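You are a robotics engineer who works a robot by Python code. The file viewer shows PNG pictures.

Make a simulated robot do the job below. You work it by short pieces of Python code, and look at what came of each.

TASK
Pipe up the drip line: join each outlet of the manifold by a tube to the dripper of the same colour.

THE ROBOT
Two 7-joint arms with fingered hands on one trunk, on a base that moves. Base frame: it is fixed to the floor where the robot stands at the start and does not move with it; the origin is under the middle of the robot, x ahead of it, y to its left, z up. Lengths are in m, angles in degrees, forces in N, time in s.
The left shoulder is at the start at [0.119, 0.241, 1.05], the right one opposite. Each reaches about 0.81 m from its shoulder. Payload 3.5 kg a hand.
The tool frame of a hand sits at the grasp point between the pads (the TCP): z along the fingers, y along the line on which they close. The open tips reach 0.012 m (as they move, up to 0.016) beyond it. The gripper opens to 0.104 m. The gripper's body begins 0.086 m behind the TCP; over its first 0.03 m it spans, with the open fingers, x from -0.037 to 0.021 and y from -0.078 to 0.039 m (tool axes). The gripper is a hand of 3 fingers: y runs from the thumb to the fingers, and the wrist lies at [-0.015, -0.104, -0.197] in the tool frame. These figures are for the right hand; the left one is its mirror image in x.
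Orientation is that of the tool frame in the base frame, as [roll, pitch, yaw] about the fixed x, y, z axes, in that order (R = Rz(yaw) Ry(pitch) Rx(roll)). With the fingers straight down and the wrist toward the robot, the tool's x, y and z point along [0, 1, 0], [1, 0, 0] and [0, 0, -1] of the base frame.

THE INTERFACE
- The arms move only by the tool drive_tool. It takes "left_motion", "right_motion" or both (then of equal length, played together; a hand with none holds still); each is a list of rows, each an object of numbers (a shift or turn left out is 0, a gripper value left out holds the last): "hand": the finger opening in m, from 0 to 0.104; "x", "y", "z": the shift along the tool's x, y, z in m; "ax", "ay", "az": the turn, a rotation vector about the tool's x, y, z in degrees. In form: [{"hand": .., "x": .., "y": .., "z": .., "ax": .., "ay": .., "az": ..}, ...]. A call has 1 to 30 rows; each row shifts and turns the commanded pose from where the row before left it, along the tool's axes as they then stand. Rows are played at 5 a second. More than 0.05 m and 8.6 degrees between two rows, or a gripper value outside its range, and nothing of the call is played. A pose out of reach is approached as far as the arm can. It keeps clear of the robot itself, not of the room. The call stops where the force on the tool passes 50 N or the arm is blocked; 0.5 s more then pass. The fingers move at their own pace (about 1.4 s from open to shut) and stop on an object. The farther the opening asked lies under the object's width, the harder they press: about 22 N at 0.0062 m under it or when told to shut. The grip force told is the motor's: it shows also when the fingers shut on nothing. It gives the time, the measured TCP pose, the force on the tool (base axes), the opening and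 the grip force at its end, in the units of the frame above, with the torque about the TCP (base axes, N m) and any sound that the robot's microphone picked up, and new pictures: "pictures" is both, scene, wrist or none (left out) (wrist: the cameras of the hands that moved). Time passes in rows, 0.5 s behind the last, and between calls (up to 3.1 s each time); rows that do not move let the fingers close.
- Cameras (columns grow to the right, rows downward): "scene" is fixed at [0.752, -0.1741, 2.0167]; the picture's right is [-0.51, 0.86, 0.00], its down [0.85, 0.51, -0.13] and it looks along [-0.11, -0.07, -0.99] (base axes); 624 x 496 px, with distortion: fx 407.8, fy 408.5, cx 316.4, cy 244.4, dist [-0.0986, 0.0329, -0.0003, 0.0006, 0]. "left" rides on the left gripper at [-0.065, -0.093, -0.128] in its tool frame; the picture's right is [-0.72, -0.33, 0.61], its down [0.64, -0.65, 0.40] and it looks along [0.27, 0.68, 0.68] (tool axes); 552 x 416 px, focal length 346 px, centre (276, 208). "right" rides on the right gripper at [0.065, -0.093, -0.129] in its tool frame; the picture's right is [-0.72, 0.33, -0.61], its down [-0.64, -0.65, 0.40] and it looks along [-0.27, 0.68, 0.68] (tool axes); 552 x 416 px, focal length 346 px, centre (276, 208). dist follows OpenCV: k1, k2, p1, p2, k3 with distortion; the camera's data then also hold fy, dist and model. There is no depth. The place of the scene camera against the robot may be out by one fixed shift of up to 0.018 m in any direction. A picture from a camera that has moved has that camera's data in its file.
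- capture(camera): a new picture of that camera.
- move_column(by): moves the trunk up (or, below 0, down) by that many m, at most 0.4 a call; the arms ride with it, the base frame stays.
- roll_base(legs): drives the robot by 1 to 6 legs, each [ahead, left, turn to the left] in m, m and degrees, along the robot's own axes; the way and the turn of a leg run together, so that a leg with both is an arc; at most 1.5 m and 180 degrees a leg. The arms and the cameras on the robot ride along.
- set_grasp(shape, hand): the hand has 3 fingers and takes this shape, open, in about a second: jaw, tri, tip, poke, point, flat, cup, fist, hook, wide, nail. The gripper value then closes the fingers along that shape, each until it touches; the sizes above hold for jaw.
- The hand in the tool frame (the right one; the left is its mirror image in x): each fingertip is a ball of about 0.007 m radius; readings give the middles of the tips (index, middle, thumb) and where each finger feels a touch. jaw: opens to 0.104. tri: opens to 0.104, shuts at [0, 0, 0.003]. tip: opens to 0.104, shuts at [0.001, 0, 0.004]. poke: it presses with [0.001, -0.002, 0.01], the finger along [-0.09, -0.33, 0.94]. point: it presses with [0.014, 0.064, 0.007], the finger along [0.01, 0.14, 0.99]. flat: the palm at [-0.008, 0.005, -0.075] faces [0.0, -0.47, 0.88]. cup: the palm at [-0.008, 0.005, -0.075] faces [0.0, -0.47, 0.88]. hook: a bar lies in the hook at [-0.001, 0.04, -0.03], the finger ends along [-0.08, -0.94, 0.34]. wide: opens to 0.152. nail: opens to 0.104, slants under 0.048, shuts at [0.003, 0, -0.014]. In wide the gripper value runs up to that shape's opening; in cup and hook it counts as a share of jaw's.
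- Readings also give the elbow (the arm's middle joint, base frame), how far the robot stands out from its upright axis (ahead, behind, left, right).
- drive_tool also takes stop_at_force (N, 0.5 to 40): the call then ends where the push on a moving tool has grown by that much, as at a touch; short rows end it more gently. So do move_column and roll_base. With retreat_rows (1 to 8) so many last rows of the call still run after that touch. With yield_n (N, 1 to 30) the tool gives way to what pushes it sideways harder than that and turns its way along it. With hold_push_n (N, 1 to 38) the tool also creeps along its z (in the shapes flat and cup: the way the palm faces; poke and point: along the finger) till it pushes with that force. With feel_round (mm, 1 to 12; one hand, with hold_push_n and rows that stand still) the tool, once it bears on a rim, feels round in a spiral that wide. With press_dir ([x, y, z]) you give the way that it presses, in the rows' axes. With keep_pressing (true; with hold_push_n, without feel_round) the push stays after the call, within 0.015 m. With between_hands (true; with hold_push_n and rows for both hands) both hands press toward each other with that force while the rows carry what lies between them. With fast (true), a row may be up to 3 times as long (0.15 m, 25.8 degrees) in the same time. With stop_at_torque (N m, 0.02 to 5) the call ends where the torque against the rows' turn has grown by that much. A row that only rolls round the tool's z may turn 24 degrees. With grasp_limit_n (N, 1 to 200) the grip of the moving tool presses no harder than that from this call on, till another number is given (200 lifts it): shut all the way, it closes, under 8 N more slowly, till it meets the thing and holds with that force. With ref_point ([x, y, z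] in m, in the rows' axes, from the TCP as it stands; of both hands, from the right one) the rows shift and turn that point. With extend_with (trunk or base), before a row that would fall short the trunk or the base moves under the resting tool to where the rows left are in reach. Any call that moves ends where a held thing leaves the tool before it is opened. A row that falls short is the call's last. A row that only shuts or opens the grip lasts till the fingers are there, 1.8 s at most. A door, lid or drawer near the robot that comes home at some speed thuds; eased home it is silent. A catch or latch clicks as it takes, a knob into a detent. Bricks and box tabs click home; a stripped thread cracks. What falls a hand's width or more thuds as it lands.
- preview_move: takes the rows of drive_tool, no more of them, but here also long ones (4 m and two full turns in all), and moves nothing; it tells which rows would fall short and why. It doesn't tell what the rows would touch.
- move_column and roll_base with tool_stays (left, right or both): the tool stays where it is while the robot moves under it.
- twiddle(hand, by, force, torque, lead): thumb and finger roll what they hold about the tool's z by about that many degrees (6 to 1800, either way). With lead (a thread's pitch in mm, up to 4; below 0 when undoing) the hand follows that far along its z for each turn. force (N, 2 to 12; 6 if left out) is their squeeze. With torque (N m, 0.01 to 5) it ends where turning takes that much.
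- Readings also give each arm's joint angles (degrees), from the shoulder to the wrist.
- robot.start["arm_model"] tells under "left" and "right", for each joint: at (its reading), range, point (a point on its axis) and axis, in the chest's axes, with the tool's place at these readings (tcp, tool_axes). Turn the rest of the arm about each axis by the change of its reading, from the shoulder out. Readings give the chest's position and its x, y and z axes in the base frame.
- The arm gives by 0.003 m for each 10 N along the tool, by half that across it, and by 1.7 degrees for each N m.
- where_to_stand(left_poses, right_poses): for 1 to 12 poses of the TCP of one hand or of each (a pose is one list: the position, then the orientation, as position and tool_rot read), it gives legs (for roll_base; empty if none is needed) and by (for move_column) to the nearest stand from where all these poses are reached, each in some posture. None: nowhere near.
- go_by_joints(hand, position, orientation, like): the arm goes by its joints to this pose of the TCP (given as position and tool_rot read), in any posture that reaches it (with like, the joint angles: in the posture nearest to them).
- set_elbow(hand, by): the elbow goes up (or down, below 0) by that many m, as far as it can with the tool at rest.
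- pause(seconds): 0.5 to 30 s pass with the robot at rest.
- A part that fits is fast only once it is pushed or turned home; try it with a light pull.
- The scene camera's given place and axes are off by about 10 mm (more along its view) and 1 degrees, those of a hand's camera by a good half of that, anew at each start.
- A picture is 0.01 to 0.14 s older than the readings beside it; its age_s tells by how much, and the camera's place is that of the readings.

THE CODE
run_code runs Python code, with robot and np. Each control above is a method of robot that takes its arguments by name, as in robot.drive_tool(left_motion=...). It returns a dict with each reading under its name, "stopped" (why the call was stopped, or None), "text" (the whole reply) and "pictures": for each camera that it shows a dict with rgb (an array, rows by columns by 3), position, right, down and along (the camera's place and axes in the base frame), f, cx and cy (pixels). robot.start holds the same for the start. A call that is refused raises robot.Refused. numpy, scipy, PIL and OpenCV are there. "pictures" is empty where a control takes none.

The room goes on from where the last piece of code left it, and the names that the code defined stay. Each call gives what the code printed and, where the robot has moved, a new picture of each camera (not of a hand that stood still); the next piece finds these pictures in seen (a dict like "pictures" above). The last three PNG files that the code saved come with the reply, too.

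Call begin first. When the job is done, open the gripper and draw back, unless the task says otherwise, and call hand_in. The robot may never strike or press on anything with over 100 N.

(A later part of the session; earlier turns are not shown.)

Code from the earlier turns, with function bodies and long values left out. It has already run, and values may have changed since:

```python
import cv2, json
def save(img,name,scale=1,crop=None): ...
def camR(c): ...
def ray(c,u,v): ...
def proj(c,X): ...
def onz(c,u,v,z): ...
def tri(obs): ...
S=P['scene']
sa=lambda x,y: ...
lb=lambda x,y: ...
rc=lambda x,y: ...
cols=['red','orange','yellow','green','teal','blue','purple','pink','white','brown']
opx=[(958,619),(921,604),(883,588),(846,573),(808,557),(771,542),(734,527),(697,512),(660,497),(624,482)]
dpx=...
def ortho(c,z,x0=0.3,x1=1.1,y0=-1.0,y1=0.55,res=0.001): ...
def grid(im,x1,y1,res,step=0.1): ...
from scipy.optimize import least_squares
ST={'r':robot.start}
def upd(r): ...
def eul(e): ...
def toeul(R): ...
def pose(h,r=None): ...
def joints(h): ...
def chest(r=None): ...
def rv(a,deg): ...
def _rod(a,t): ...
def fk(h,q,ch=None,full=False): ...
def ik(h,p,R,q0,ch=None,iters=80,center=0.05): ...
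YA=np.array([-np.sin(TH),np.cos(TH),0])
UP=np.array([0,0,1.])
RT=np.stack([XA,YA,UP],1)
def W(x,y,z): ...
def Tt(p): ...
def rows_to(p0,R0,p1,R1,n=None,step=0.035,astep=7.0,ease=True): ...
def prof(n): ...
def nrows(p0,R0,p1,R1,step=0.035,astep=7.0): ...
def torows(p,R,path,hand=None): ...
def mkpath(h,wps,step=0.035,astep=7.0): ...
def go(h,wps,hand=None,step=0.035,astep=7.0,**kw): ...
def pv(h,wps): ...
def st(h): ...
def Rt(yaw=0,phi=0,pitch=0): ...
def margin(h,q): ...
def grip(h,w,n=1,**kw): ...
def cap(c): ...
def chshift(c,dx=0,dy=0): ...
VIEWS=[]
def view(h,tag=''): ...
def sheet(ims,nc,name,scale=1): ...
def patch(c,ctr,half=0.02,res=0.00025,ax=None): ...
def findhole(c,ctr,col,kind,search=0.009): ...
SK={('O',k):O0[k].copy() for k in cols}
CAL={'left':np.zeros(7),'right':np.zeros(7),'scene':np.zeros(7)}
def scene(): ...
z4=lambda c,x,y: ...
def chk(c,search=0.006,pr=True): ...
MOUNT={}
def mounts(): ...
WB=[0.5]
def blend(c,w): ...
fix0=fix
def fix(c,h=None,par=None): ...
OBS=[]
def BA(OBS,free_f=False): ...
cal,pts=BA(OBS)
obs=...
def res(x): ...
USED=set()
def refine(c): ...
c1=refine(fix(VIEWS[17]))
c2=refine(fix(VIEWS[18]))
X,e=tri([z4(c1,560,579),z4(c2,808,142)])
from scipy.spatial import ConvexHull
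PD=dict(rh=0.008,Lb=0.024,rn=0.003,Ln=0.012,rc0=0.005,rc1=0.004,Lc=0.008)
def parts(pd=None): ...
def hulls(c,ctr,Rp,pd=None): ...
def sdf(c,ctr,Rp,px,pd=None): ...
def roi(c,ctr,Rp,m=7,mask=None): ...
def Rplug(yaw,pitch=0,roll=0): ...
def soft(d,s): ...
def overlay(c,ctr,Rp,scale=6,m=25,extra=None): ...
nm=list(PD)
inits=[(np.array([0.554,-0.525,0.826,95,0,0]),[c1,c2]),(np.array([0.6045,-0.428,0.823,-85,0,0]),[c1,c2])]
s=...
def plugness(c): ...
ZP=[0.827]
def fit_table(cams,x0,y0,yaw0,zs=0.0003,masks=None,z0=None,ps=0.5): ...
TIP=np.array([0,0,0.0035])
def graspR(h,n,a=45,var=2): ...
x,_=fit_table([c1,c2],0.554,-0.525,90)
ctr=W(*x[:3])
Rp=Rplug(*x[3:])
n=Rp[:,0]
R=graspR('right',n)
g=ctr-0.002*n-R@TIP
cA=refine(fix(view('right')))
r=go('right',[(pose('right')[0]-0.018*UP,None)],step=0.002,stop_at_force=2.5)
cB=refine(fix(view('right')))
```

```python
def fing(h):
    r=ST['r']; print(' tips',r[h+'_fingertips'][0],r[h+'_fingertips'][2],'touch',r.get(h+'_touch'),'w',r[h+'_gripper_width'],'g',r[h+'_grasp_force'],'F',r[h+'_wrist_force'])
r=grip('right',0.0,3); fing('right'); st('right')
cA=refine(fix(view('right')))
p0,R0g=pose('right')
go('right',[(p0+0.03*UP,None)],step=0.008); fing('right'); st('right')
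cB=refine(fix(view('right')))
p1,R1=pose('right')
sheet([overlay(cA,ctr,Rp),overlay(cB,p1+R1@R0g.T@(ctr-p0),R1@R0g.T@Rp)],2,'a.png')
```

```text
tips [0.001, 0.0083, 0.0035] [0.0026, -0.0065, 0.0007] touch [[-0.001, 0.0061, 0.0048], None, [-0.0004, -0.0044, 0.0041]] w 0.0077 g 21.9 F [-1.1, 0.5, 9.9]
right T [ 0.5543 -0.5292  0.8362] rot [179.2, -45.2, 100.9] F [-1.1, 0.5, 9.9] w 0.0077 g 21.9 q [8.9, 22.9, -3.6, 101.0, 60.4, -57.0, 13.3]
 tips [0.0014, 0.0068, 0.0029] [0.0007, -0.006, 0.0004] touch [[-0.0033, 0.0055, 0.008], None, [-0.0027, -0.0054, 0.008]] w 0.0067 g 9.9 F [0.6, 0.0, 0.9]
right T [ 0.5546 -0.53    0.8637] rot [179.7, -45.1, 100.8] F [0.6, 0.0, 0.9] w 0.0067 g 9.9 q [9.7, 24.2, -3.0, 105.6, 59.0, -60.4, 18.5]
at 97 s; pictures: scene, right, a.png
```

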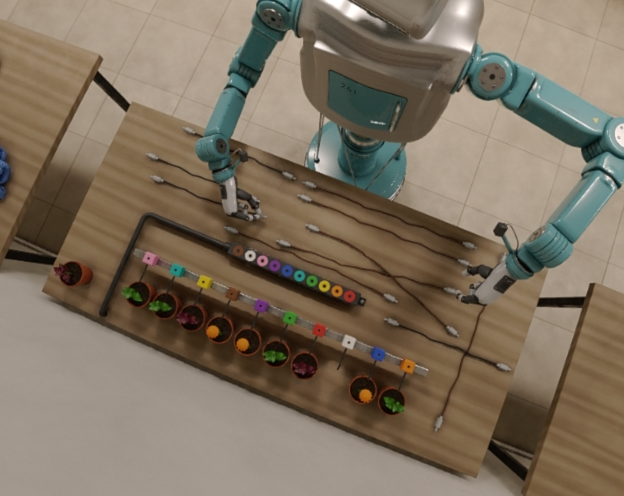

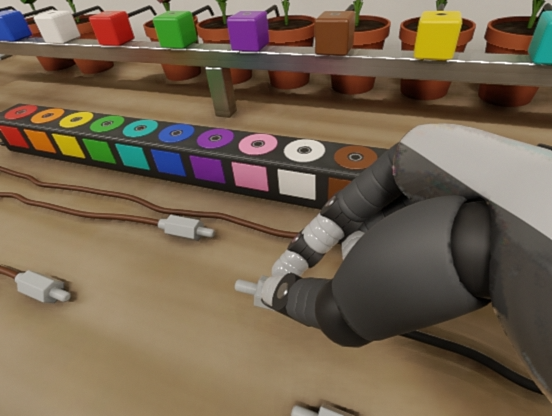

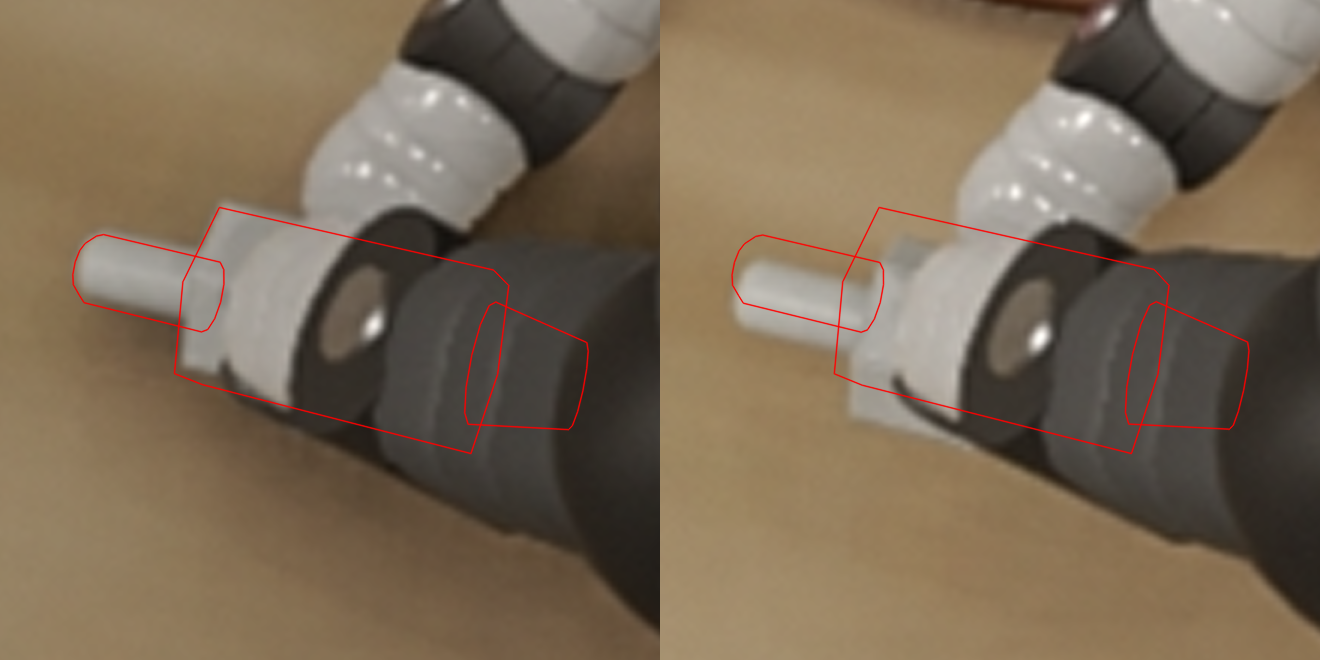

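```python
r=go('right',[(pose('right')[0]-0.03*UP,None)],step=0.004,stop_at_force=2.5); fing('right'); st('right')
grip('right',0.03,3)
go('right',[(pose('right')[0]+0.04*UP,None),(W(0.52,-0.42,1.02),Rt(0,0))]); st('right')
def lookpose(h,target,R,dist=0.21,px=None):
    px=px or ((400,200) if h=='left' else (152,200))
    t,Q=MOUNT[h]; d=R@Q@np.array([(px[0]-276)/346,(px[1]-208)/346,1]); d/=np.linalg.norm(d)
    return target-dist*d-R@t,R
p,R=lookpose('left',pose('right')[0]+0.02*UP,Rt(-30,-75),0.23); print(Tt(p)); print(pv('left',[(p+0.1*YA,R),(p,R)])['text'])
```

```text
STOPPED: stopped in row 8 (right hand): the force on the tool changed by as much as was asked; the commanded pose now lies on the row's line, as far along as the tool got
off target 0.0057 m 0.1 deg
 tips [0.0023, 0.0071, 0.0031] [0.0018, -0.0061, 0.0005] touch [[-0.0032, 0.0056, 0.0079], None, [-0.0025, -0.0046, 0.0085]] w 0.0075 g 12.6 F [-0.8, -0.6, -0.1]
right T [ 0.5541 -0.5302  0.8394] rot [179.8, -45.1, 100.7] F [-0.8, -0.6, -0.1] w 0.0075 g 12.6 q [8.9, 23.5, -3.7, 102.2, 60.0, -57.7, 14.8]
right T [ 0.5197 -0.42    1.0191] rot [179.9, 0.4, 97.9] F [0.8, 0.2, 0.4] w 0.0279 g 0.0 q [67.4, 21.2, -59.7, 125.0, 34.2, -115.4, 73.0]
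[ 0.5299 -0.3345  0.9918]
every row is in reach
left fingertips at the last pose, as now bent (base frame): [[0.595, -0.264, 0.99], [0.588, -0.206, 0.995], [0.549, -0.245, 0.99]]
at 104 s; pictures: scene, right
```

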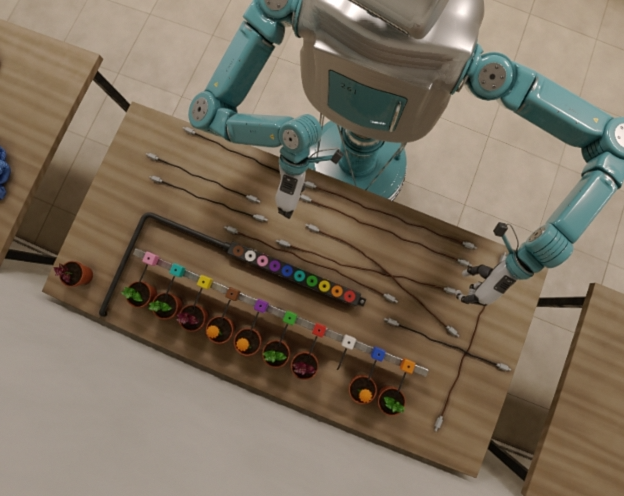

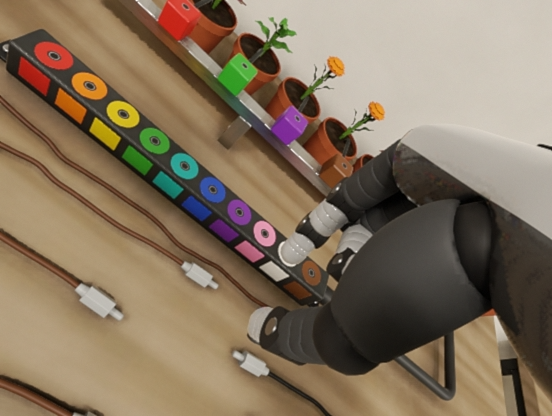

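```python
p,R=lookpose('left',pose('right')[0]+0.0*UP,Rt(-30,-85),0.23); print(Tt(p))
go('left',[(p+0.12*YA,R),(p,R)]); st('left')
def toolview(c,h,half=0.06,res=0.0002,off=(0,0,-0.025)):
    p,R=pose(h); im,_,_=patch(c,p+R@np.array(off),half,res,ax=(R[:,1],R[:,2])); n=im.shape[0]//2
    for y in np.arange(-0.05,0.051,0.01):
        for z in np.arange(-0.08,0.031,0.01):
            cv2.circle(im,(int(round(n+(y-off[1])/res)),int(round(n+(z-off[2])/res))),3 if abs(y)+abs(z)<1e-6 else 1,(255,0,0),-1)
    return im
ims=[]
for sh in ['tip','nail','tri']:
    upd(robot.set_grasp(shape=sh,hand='right'))
    for w in (0.028,0.014):
        grip('right',w,3); fing('right'); c=fix(view('left')); ims.append(toolview(c,'right',0.05))
sheet(ims[0::2]+ims[1::2],3,'a.png')
```

```text
[ 0.5251 -0.3426  0.9587]
left T [ 0.5252 -0.3426  0.9587] rot [177.5, 85.0, 65.7] F [0.0, 0.2, 0.0] w 0.0341 g 0.1 q [40.0, 32.1, -50.4, 83.9, 133.3, -46.5, -4.9]
 tips [0.0005, 0.0218, 0.004] [0.0005, -0.0219, 0.0027] touch None w 0.0281 g 0.0 F [-0.7, 0.0, 0.8]
 tips [0.0006, 0.0129, 0.0037] [0.0001, -0.0149, 0.0033] touch None w 0.013 g 0.1 F [0.6, 0.1, -0.2]
 tips [0.0022, 0.0206, -0.014] [0.0014, -0.0219, -0.0147] touch None w 0.0286 g 0.0 F [-0.6, -0.4, 0.4]
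 tips [0.0032, 0.0135, -0.0144] [0.0034, -0.0153, -0.0151] touch None w 0.0141 g 0.1 F [-0.7, 0.1, -0.8]
 tips [0.0085, 0.0207, 0.0037] [-0.0001, -0.0208, 0.003] touch None w 0.0286 g 0.1 F [-0.7, 0.2, 0.4]
 tips [0.0087, 0.0142, 0.0042] [0.0003, -0.0148, 0.0036] touch None w 0.015 g 0.0 F [-0.8, -0.2, -1.0]
at 122 s; pictures: scene, right, left, a.png
```

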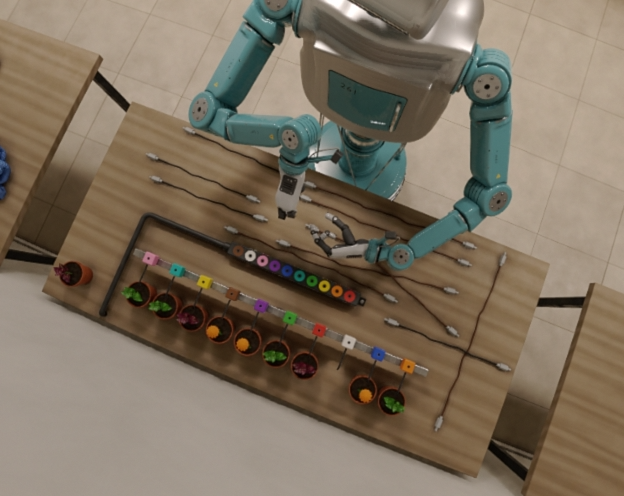

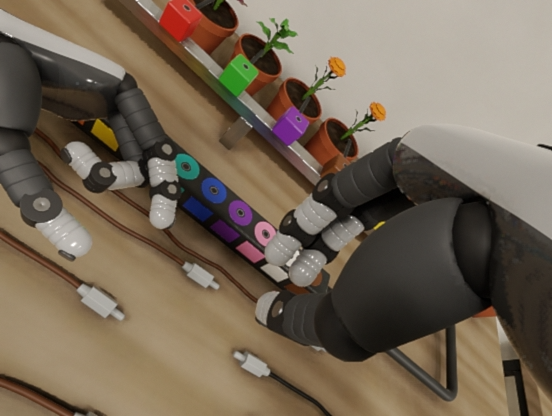

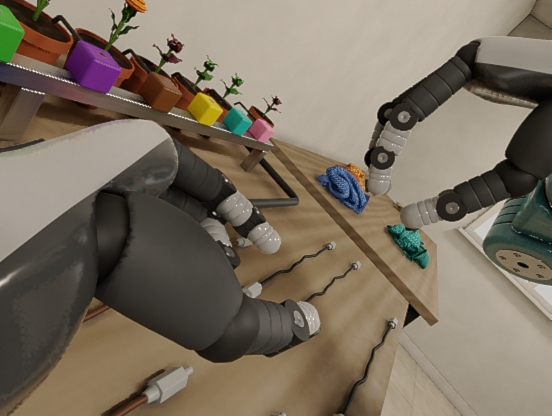

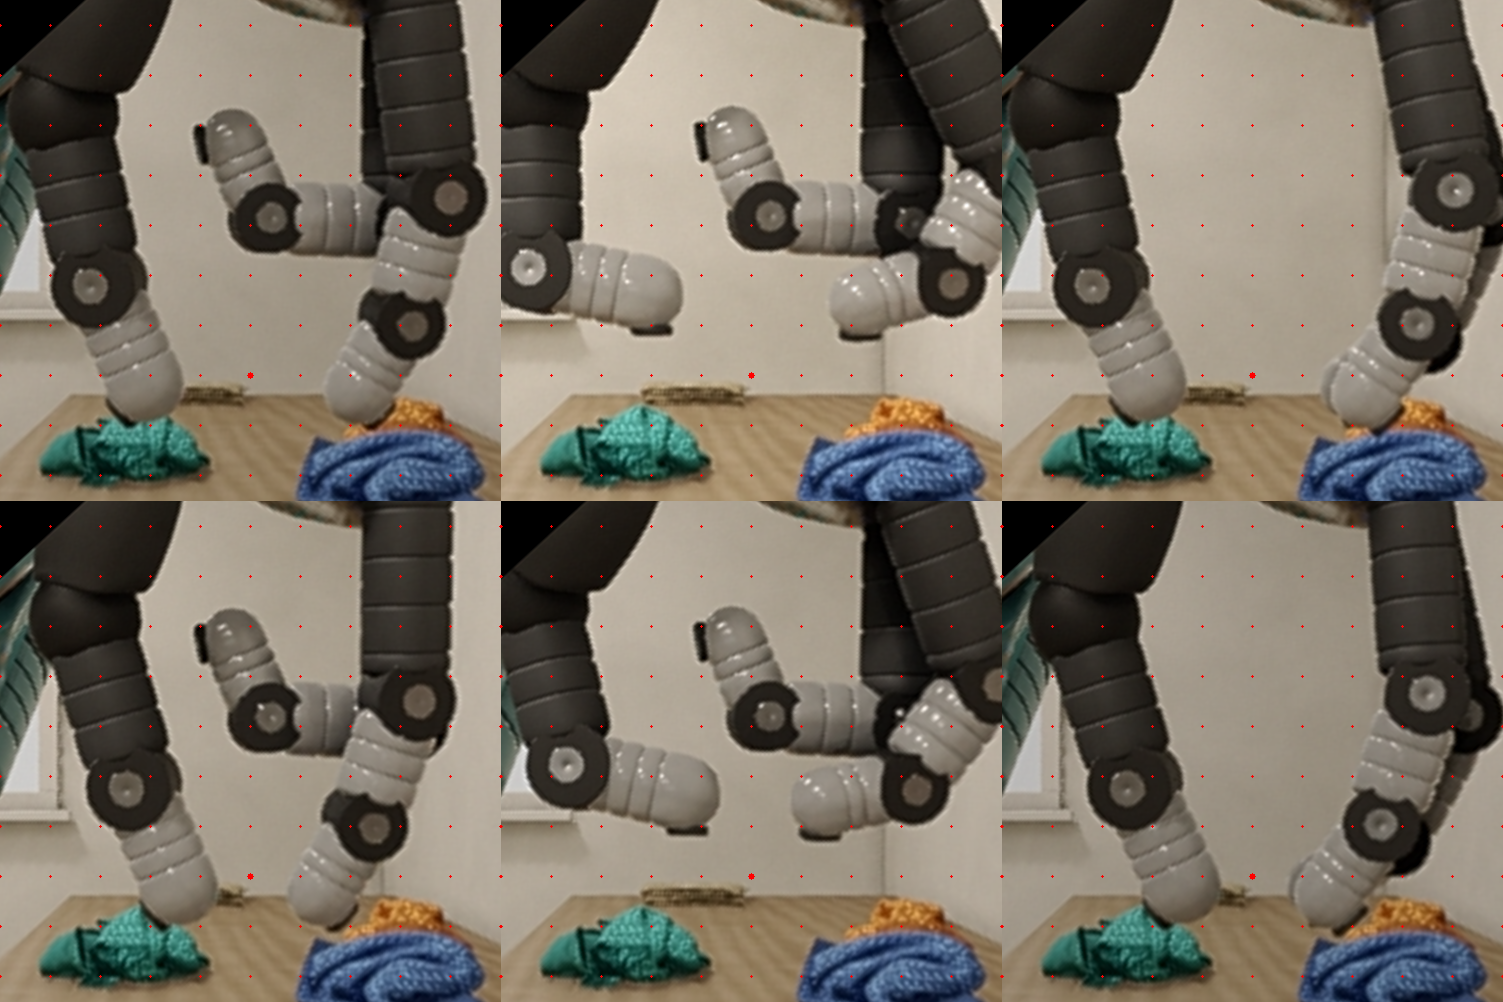

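```python
pl=W(0.554,-0.525,0.83)
p,R=lookpose('left',pl,Rt(-25,-45),0.30,(420,230)); print(Tt(p))
go('left',[(pose('left')[0]+0.08*YA,None),(p,R)]); st('left')
upd(robot.set_grasp(shape='nail',hand='right')); grip('right',0.028,2)
cL=refine(fix(view('left')))
x,e=fit_table([cL],0.554,-0.525,90); print(x,e)
ctr=W(*x[:3]); Rp=Rplug(*x[3:]); n=Rp[:,0]
TIPN=np.array([0.0025,0,-0.0145])
R=graspR('right',n,a=30); g=ctr-0.002*n-R@TIPN
go('right',[(g+0.05*UP,R)]); go('right',[(g+0.012*UP,R)]); st('right')
cA=refine(fix(view('right'))); cB=refine(fix(view('left')))
sheet([overlay(cA,ctr,Rp),overlay(cB,ctr,Rp)],2,'a.png')
```

```text
[ 0.5701 -0.3767  0.8826]
left T [ 0.5698 -0.3758  0.8818] rot [-179.9, 45.0, 73.8] F [-0.5, -0.3, 0.1] w 0.0341 g 0.0 q [62.5, 31.2, -79.3, 88.7, 80.6, -28.0, 35.3]
[ 0.5579 -0.5275  0.8269 93.7614  0.357  11.6168] 0.0196028783434557
off target 0.0039 m 0.2 deg
right T [ 0.5569 -0.522   0.8243] rot [-179.9, -30.0, 102.7] F [0.2, 0.5, -0.7] w 0.0282 g 0.1 q [34.3, 51.5, -53.5, 105.5, 44.6, -37.0, 54.2]
at 131 s; pictures: scene, right, left, a.png
```

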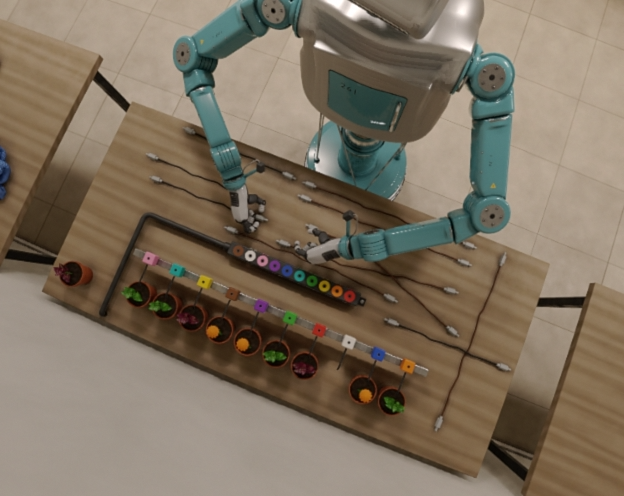

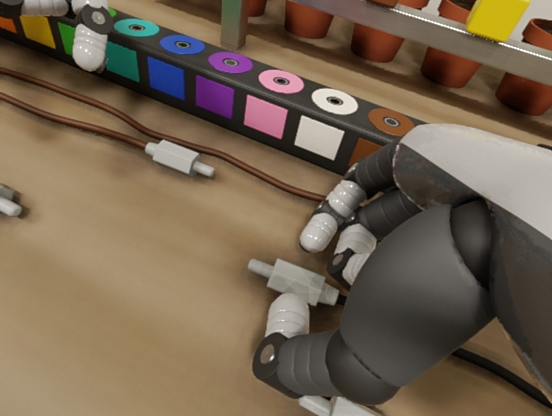

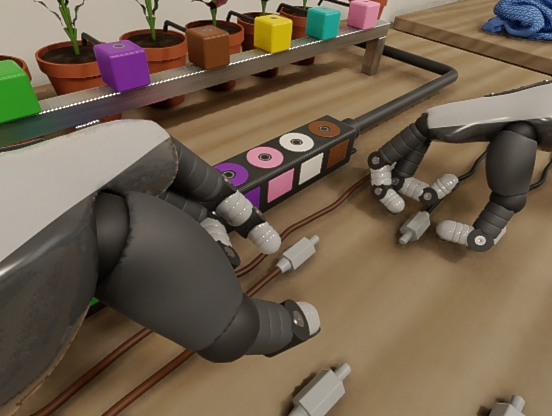

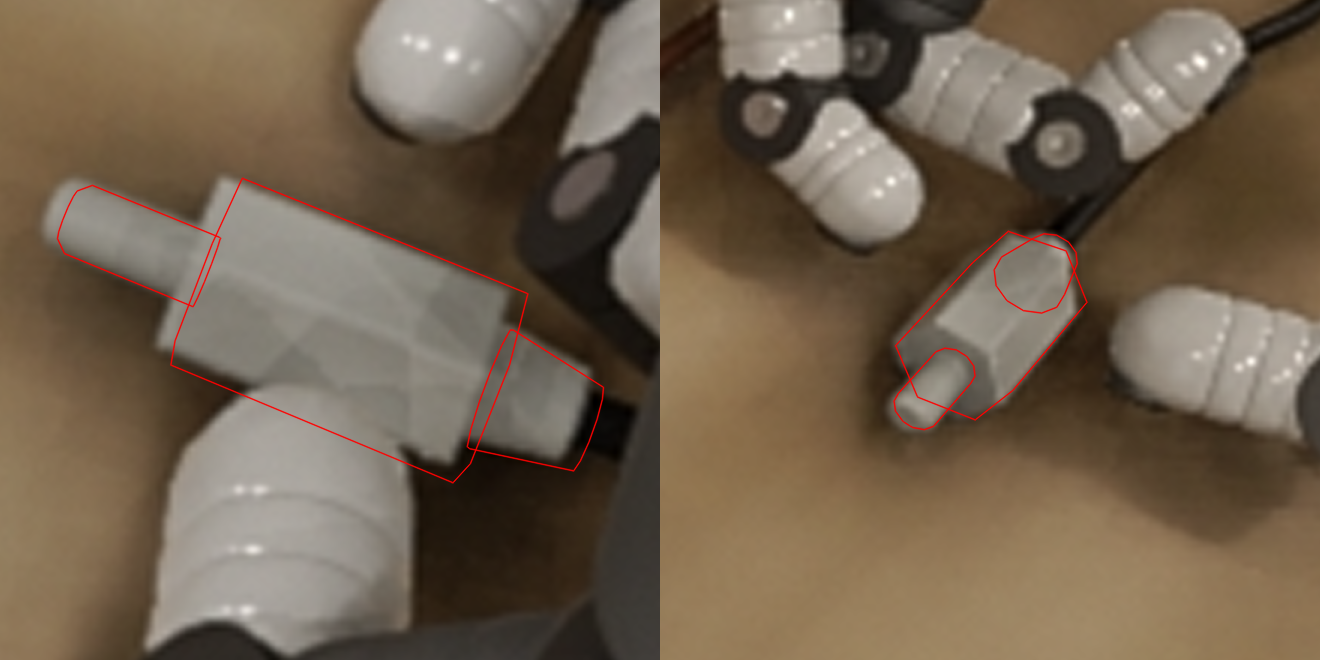

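```python
def dtool(h,v): return [float(a) for a in pose(h)[1].T@np.array(v,float)]
def tipsW(h):
    p,R=pose(h); t=np.array(ST['r'][h+'_fingertips']); return Tt(p+R@t[0]),Tt(p+R@t[2])
r=go('right',[(pose('right')[0]-0.016*UP+0.001*YA,None)],step=0.002,stop_at_force=3); fing('right'); print(tipsW('right'))
r=upd(robot.drive_tool(right_motion=[{'hand':0.0}]+[{}]*6,grasp_limit_n=6,hold_push_n=3,press_dir=dtool('right',-UP))); fing('right'); print(tipsW('right'))
cA=refine(fix(view('right'))); cB=refine(fix(view('left'))); p0,R0g=pose('right')
go('right',[(p0+0.02*UP,None)],step=0.008); fing('right'); print(tipsW('right'))
cC=refine(fix(view('right'))); cD=refine(fix(view('left')))
p1,R1=pose('right'); c_=p1+R1@R0g.T@(ctr-p0); R_=R1@R0g.T@Rp
sheet([overlay(cA,ctr,Rp),overlay(cB,ctr,Rp),overlay(cC,c_,R_),overlay(cD,c_,R_)],2,'a.png')
```

```text
STOPPED: stopped in row 8 (right hand): the force on the tool changed by as much as was asked; the commanded pose now lies on the row's line, as far along as the tool got
off target 0.0070 m 0.1 deg
 tips [0.0025, 0.0223, -0.0138] [0.0018, -0.0219, -0.015] touch [None, [-0.0116, 0.0018, -0.0238], None] w 0.028 g 0.1 F [-0.4, 0.1, 0.9]
(array([ 0.5795, -0.5249,  0.8285]), array([ 0.5355, -0.5293,  0.8292]))
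 tips [0.0029, 0.0115, -0.0137] [0.0035, -0.0137, -0.0151] touch [[0.002, 0.0069, -0.0121], None, [0.0023, -0.0096, -0.0127]] w 0.0099 g 5.9 F [-1.1, -0.3, 4.8]
(array([ 0.568 , -0.5241,  0.8292]), array([ 0.5429, -0.5261,  0.8307]))
off target 0.0043 m 0.2 deg
 tips [0.0029, 0.0115, -0.0137] [0.0035, -0.0137, -0.0151] touch [[0.0024, 0.0072, -0.012], None, [0.0029, -0.0096, -0.0126]] w 0.01 g 5.4 F [0.2, 0.0, -0.6]
(array([ 0.5704, -0.5243,  0.8456]), array([ 0.5453, -0.5263,  0.8471]))
at 137 s; pictures: scene, right, a.png
```

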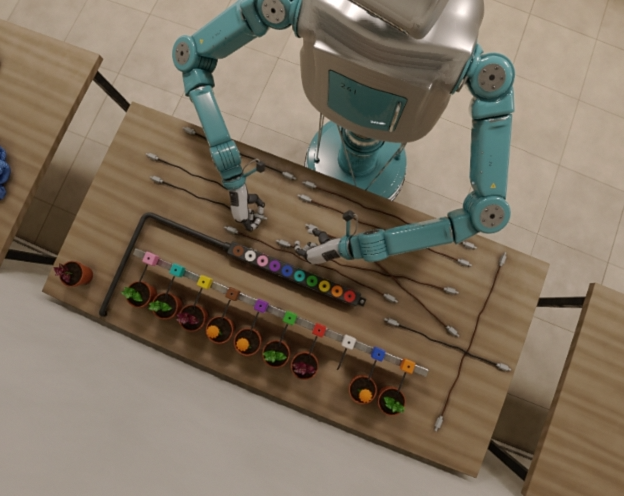

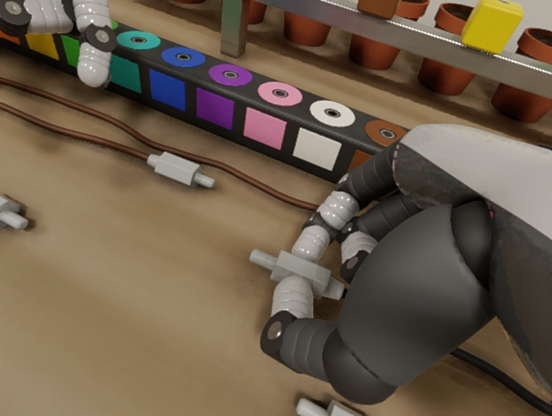

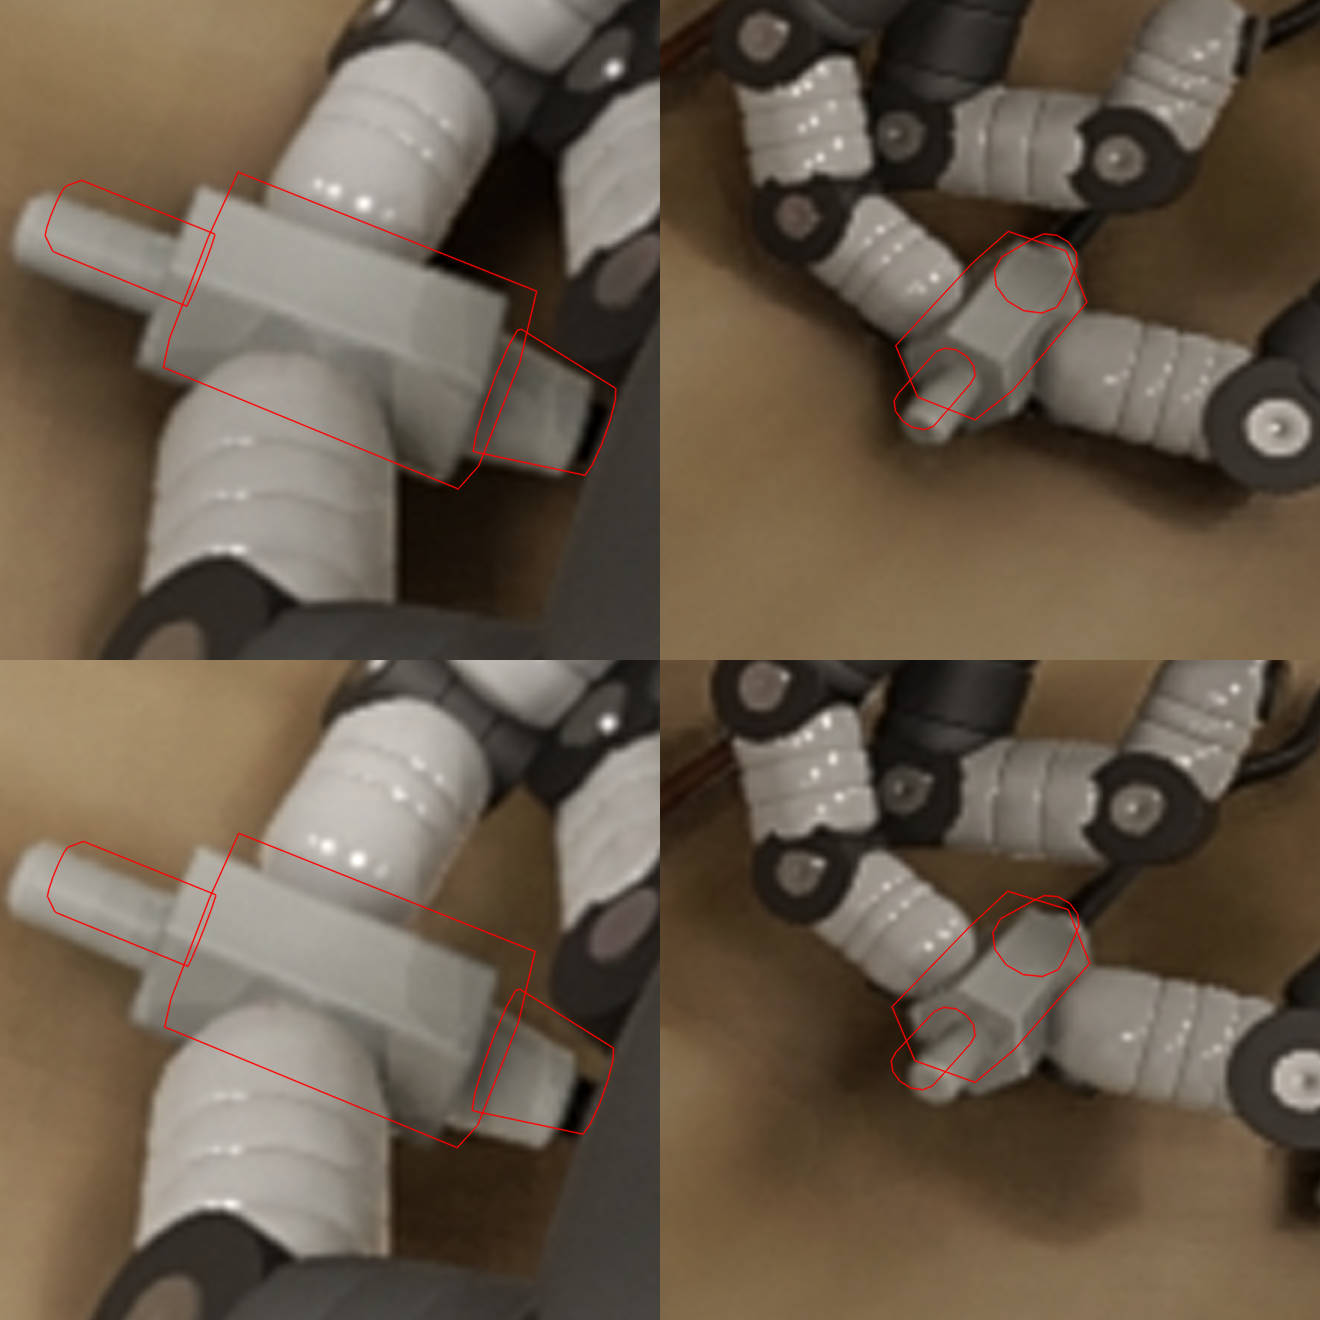

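```python
ims=[]
for lim in (10,16,24):
    r=upd(robot.drive_tool(right_motion=[{'hand':0.0}]+[{}]*4,grasp_limit_n=lim)); fing('right')
    cC=refine(fix(view('right'))); cD=refine(fix(view('left'))); ims+=[overlay(cC,c_,R_,4),overlay(cD,c_,R_,4)]
sheet(ims[0::2]+ims[1::2],3,'a.png')
```

```text
tips [0.0041, 0.0104, -0.0132] [0.0035, -0.0137, -0.0151] touch [[0.002, 0.0051, -0.0105], None, [0.0027, -0.0091, -0.0101]] w 0.0076 g 4.2 F [0.7, 1.1, 0.1]
 tips [0.0024, 0.0107, -0.0136] [0.0035, -0.0137, -0.0151] touch [[0.0024, 0.0056, -0.0106], None, [0.0034, -0.0091, -0.0103]] w 0.0078 g 7.3 F [-0.3, 0.8, -0.4]
 tips [0.0039, 0.0095, -0.0132] [0.0035, -0.0137, -0.0151] touch [[0.0055, 0.0052, -0.0089], None, [0.0043, -0.009, -0.0109]] w 0.0072 g 9.7 F [-0.6, 0.4, 0.0]
at 140 s; pictures: scene, a.png
```

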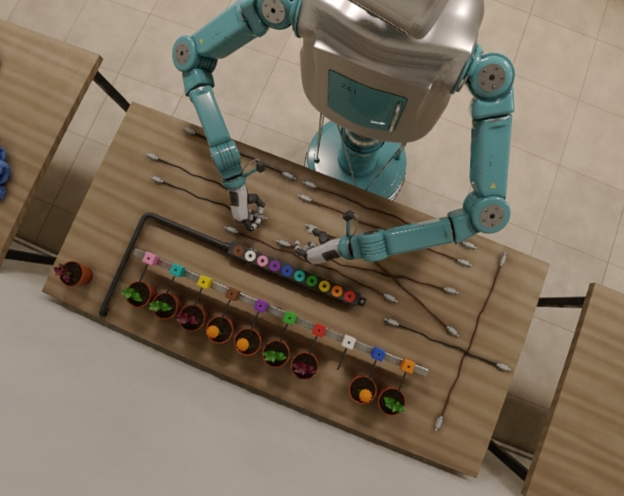

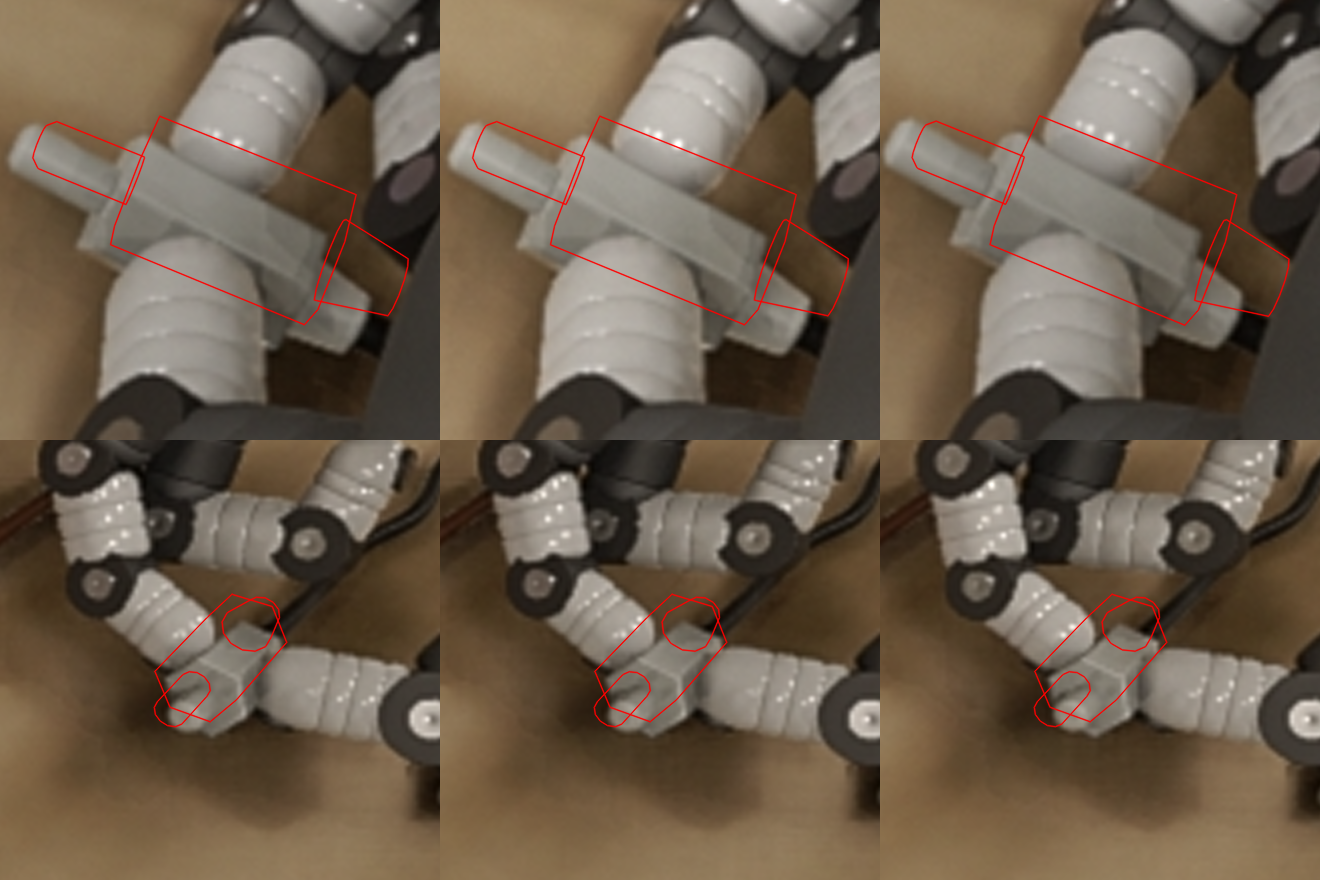

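```python
r=go('right',[(pose('right')[0]-0.02*UP,None)],step=0.003,stop_at_force=2.0); fing('right')
grip('right',0.028,3)
go('right',[(pose('right')[0]+0.05*UP,None)])
upd(robot.set_grasp(shape='tip',hand='right')); grip('right',0.028,2)
R=graspR('right',n,a=45); g=ctr-0.002*n-R@TIP
go('right',[(g+0.04*UP-0.03*n,R)])
cA=refine(fix(view('right'))); cL=refine(fix(view('left')))
x,e=fit_table([cA,cL],*Tt(ctr)[:2],92); print(x,e)
ctr=W(*x[:3]); Rp=Rplug(*x[3:]); n=Rp[:,0]
sheet([overlay(cA,ctr,Rp),overlay(cL,ctr,Rp)],2,'a.png')
```

```text
STOPPED: stopped in row 7 (right hand): the force on the tool changed by as much as was asked; the commanded pose now lies on the row's line, as far along as the tool got
off target 0.0067 m 0.1 deg
 tips [0.0039, 0.0095, -0.0132] [0.0035, -0.0137, -0.0151] touch [[0.005, 0.0056, -0.0089], None, [0.0052, -0.0099, -0.0102]] w 0.0071 g 11.5 F [-0.2, 0.2, 0.7]
[ 0.5557 -0.5252  0.8272 95.5936  0.5932  5.9374] 0.028258012077421103
at 149 s; pictures: scene, right, a.png
```

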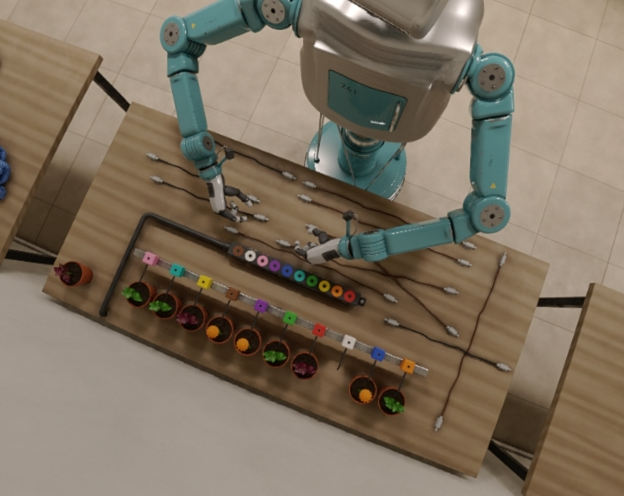

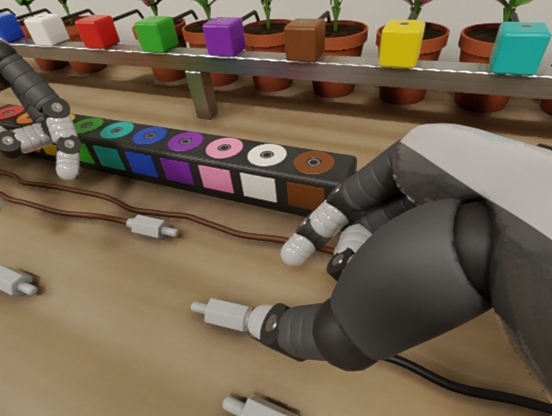

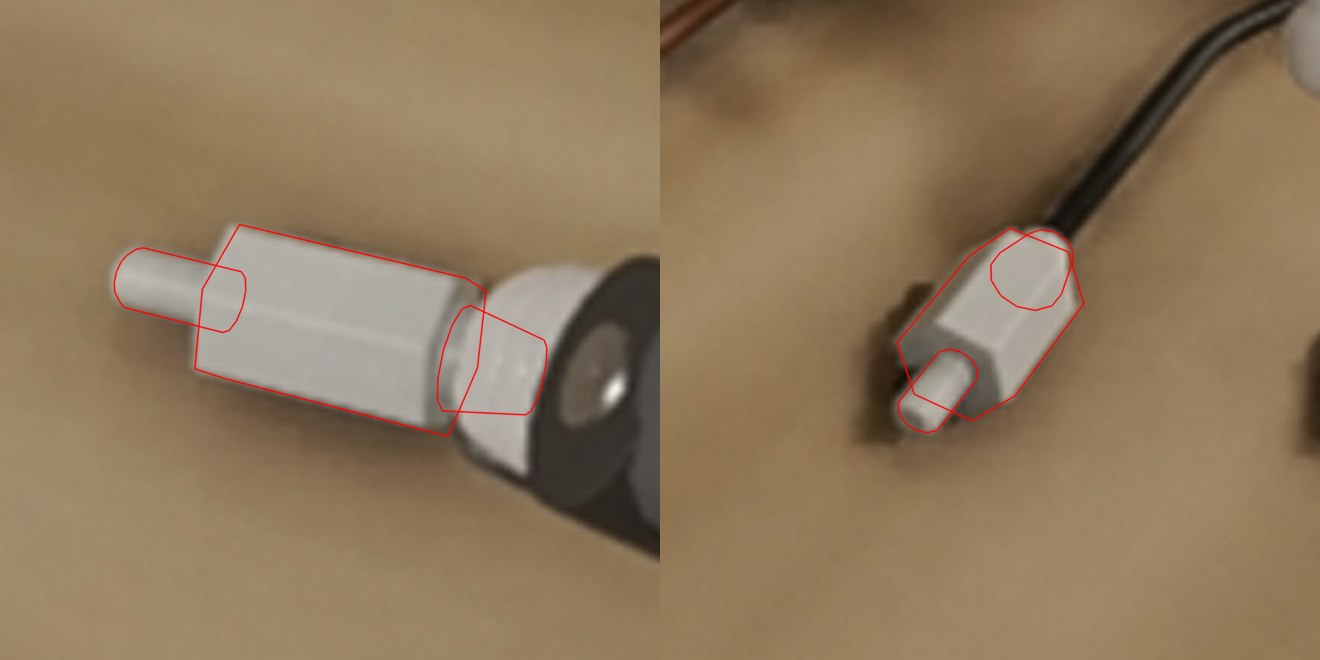

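```python
R=graspR('right',n,a=45); g=ctr-0.002*n-R@TIP
go('right',[(g+0.025*UP,R)],hand=0.026); go('right',[(g+0.010*UP,R)])
r=go('right',[(pose('right')[0]-0.014*UP,None)],step=0.002,stop_at_force=3); fing('right'); print(tipsW('right'))
r=upd(robot.drive_tool(right_motion=[{'hand':0.0}]+[{}]*6,grasp_limit_n=6,hold_push_n=4,press_dir=dtool('right',-UP))); fing('right'); print(tipsW('right'))
cA=refine(fix(view('right'))); cB=refine(fix(view('left'))); p0,R0g=pose('right')
go('right',[(p0+0.02*UP,None)],step=0.008); fing('right'); print(tipsW('right'))
cC=refine(fix(view('right'))); cD=refine(fix(view('left')))
p1,R1=pose('right'); c_=p1+R1@R0g.T@(ctr-p0); R_=R1@R0g.T@Rp
sheet([overlay(cA,ctr,Rp),overlay(cB,ctr,Rp),overlay(cC,c_,R_),overlay(cD,c_,R_)],2,'a.png')
```

```text
STOPPED: stopped in row 8 (right hand): the force on the tool changed by as much as was asked; the commanded pose now lies on the row's line, as far along as the tool got
off target 0.0070 m 0.2 deg
 tips [0.0005, 0.0197, 0.0039] [0.0, -0.0205, 0.002] touch [[-0.0053, 0.0206, 0.0125], None, [-0.0054, -0.0219, 0.0114]] w 0.0268 g 0.0 F [0.4, -1.2, 1.9]
(array([ 0.5749, -0.5243,  0.8291]), array([ 0.535 , -0.5301,  0.8301]))
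 tips [0.0016, 0.0099, 0.0042] [0.0014, -0.0148, 0.0031] touch [[-0.0009, 0.0053, 0.0057], None, [-0.0014, -0.0109, 0.0059]] w 0.0098 g 6.6 F [-1.0, -1.1, 3.7]
(array([ 0.5655, -0.5243,  0.8292]), array([ 0.541 , -0.5278,  0.8298]))
STOPPED: stopped in row 4 (right hand): the held thing left the tool; the commanded pose is now the measured one
off target 0.0037 m 0.3 deg
 tips [0.0011, 0.0048, 0.0041] [0.0, -0.009, 0.0025] touch None w 0.0 g 0.4 F [0.5, -0.1, -0.2]
(array([ 0.5599, -0.5256,  0.8453]), array([ 0.5464, -0.529 ,  0.8456]))
at 156 s; pictures: scene, right, a.png
```

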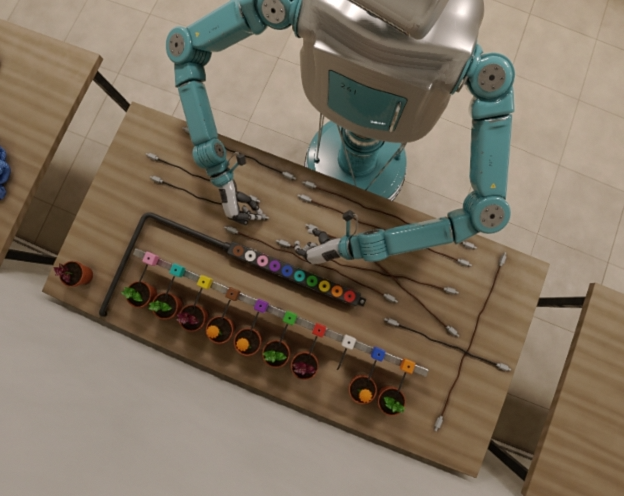

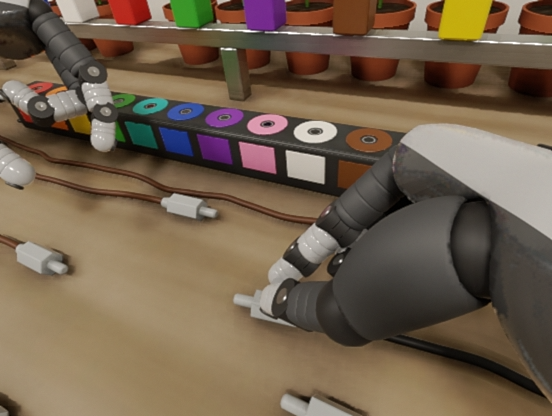

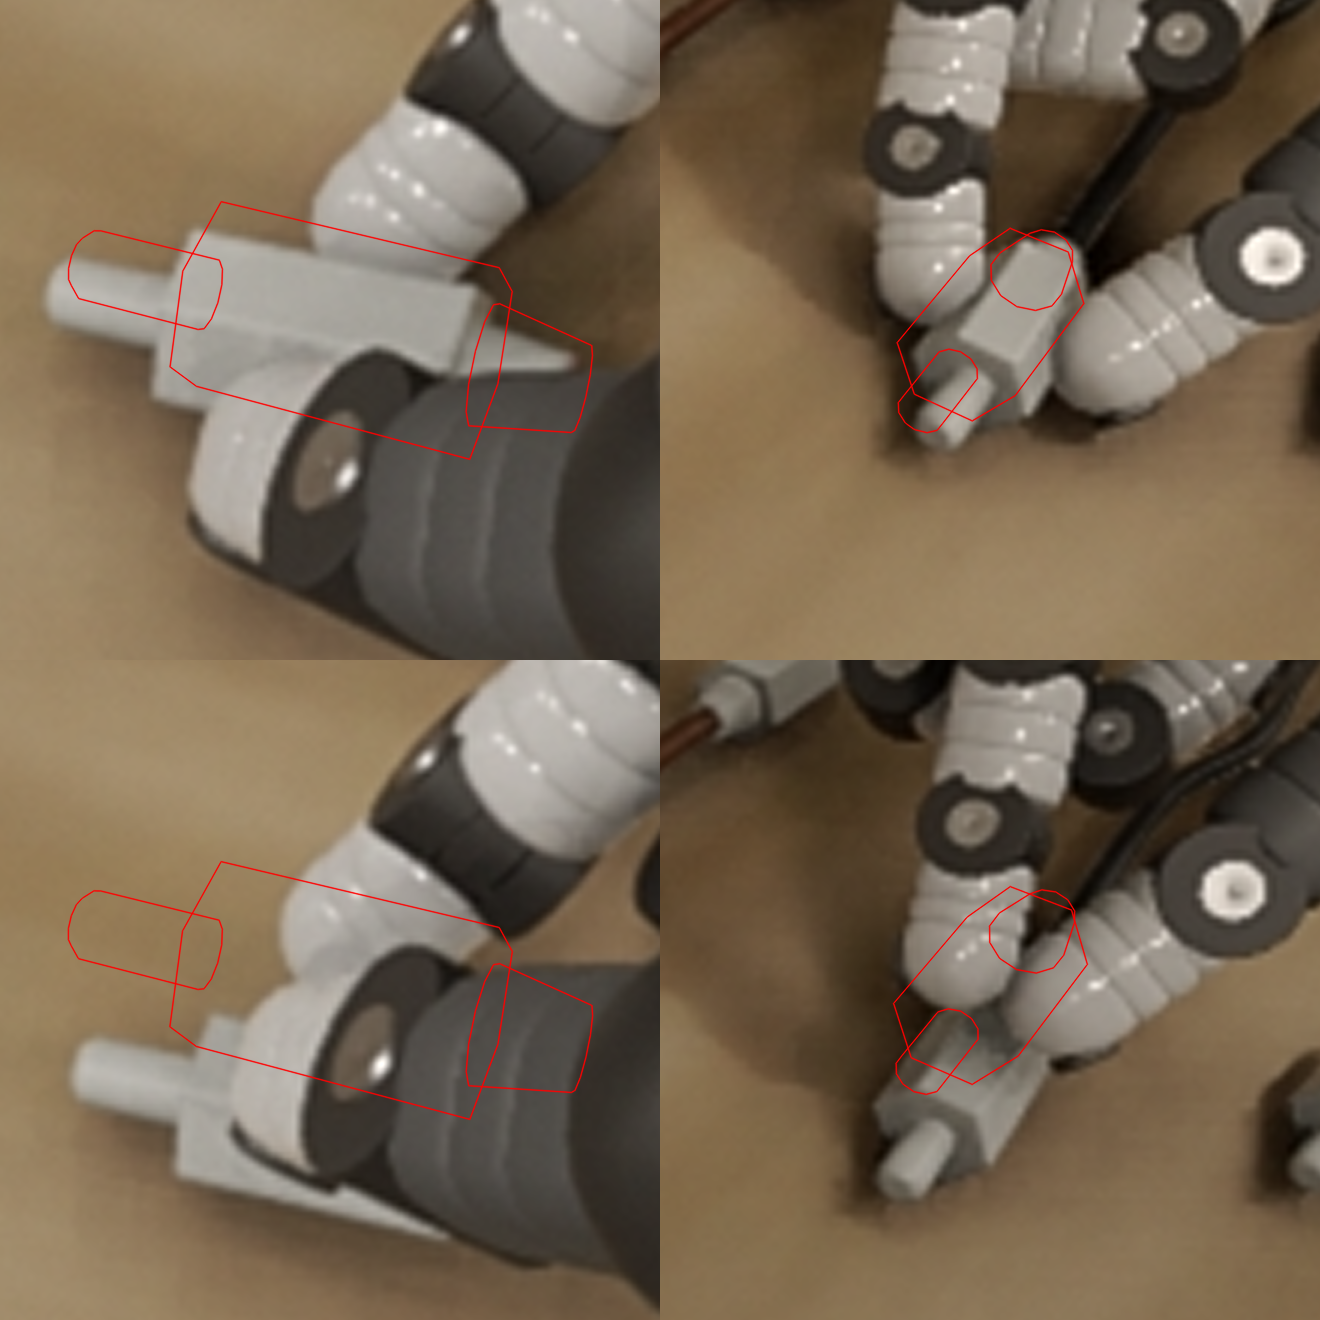

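```python
grip('right',0.02,2)
go('left',[(pose('left')[0]+0.06*UP,None),(W(0.55,-0.1,1.02),Rt(0,-20))])
spot=W(0.60,-0.70,0.8193)
go('right',[(pose('right')[0]+0.05*UP,None)])
for sh,tp in (('nail',TIPN),('tip',TIP)):
    upd(robot.set_grasp(shape=sh,hand='right')); grip('right',0.014,2)
    for a,var in ((0,2),(20,2),(-25,2),(-40,2)) if sh=='nail' else ((0,2),(20,2)):
        R=graspR('right',YA,a,var); g=W(0.455,-0.70,0.8193)-R@tp
        go('right',[(g+0.06*UP,R)]); go('right',[(g+0.018*UP,R)])
        r=robot.drive_tool(right_motion=torows(*pose('right'),rows_to(*pose('right'),pose('right')[0]-0.014*UP,pose('right')[1],step=0.002)),stop_at_force=3); ST['r']=r
        r=upd(robot.drive_tool(right_motion=[{}]*4,hold_push_n=4,press_dir=dtool('right',-UP)))
        p,Rr_=pose('right'); t=r['right_fingertips']; tc=r.get('right_touch')
        print(sh,a,[round((v[2]-0.8193)*1000,1) for v in tipsW('right')],tc,r['right_wrist_force'],r['right_elbow'][2])
        go('right',[(p+0.05*UP,None)])
```

```text
nail 0 [np.float64(7.0), np.float64(7.4)] [[0.006, 0.0136, -0.0067], None, [0.003, -0.0148, -0.0077]] [-0.3, 2.0, 3.7] 1.1456
off target 0.0033 m 0.2 deg
nail 20 [np.float64(7.6), np.float64(9.0)] [[-0.0021, 0.0169, -0.0078], None, [-0.0018, -0.0165, -0.0084]] [-0.6, -0.7, 4.8] 1.1669
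off target 0.0033 m 0.2 deg
nail -25 [np.float64(9.0), np.float64(10.1)] [[0.0073, 0.0088, -0.0072], None, [0.008, -0.0099, -0.0073]] [-0.4, -1.3, 3.1] 1.0726
off target 0.0038 m 0.2 deg
nail -40 [np.float64(8.4), np.float64(8.7)] [[0.0067, 0.0094, -0.0072], None, [0.0085, -0.0096, -0.008]] [0.6, -0.4, 5.0] 1.039
tip 0 [np.float64(10.6), np.float64(12.0)] [[0.003, 0.0147, 0.0131], None, None] [0.1, -0.4, 4.8] 1.1485
off target 0.0046 m 0.5 deg
tip 20 [np.float64(9.6), np.float64(10.2)] [None, None, [-0.0061, -0.0157, 0.0104]] [-0.2, -1.4, 3.7] 1.1851
at 209 s; pictures: scene, right, left
```

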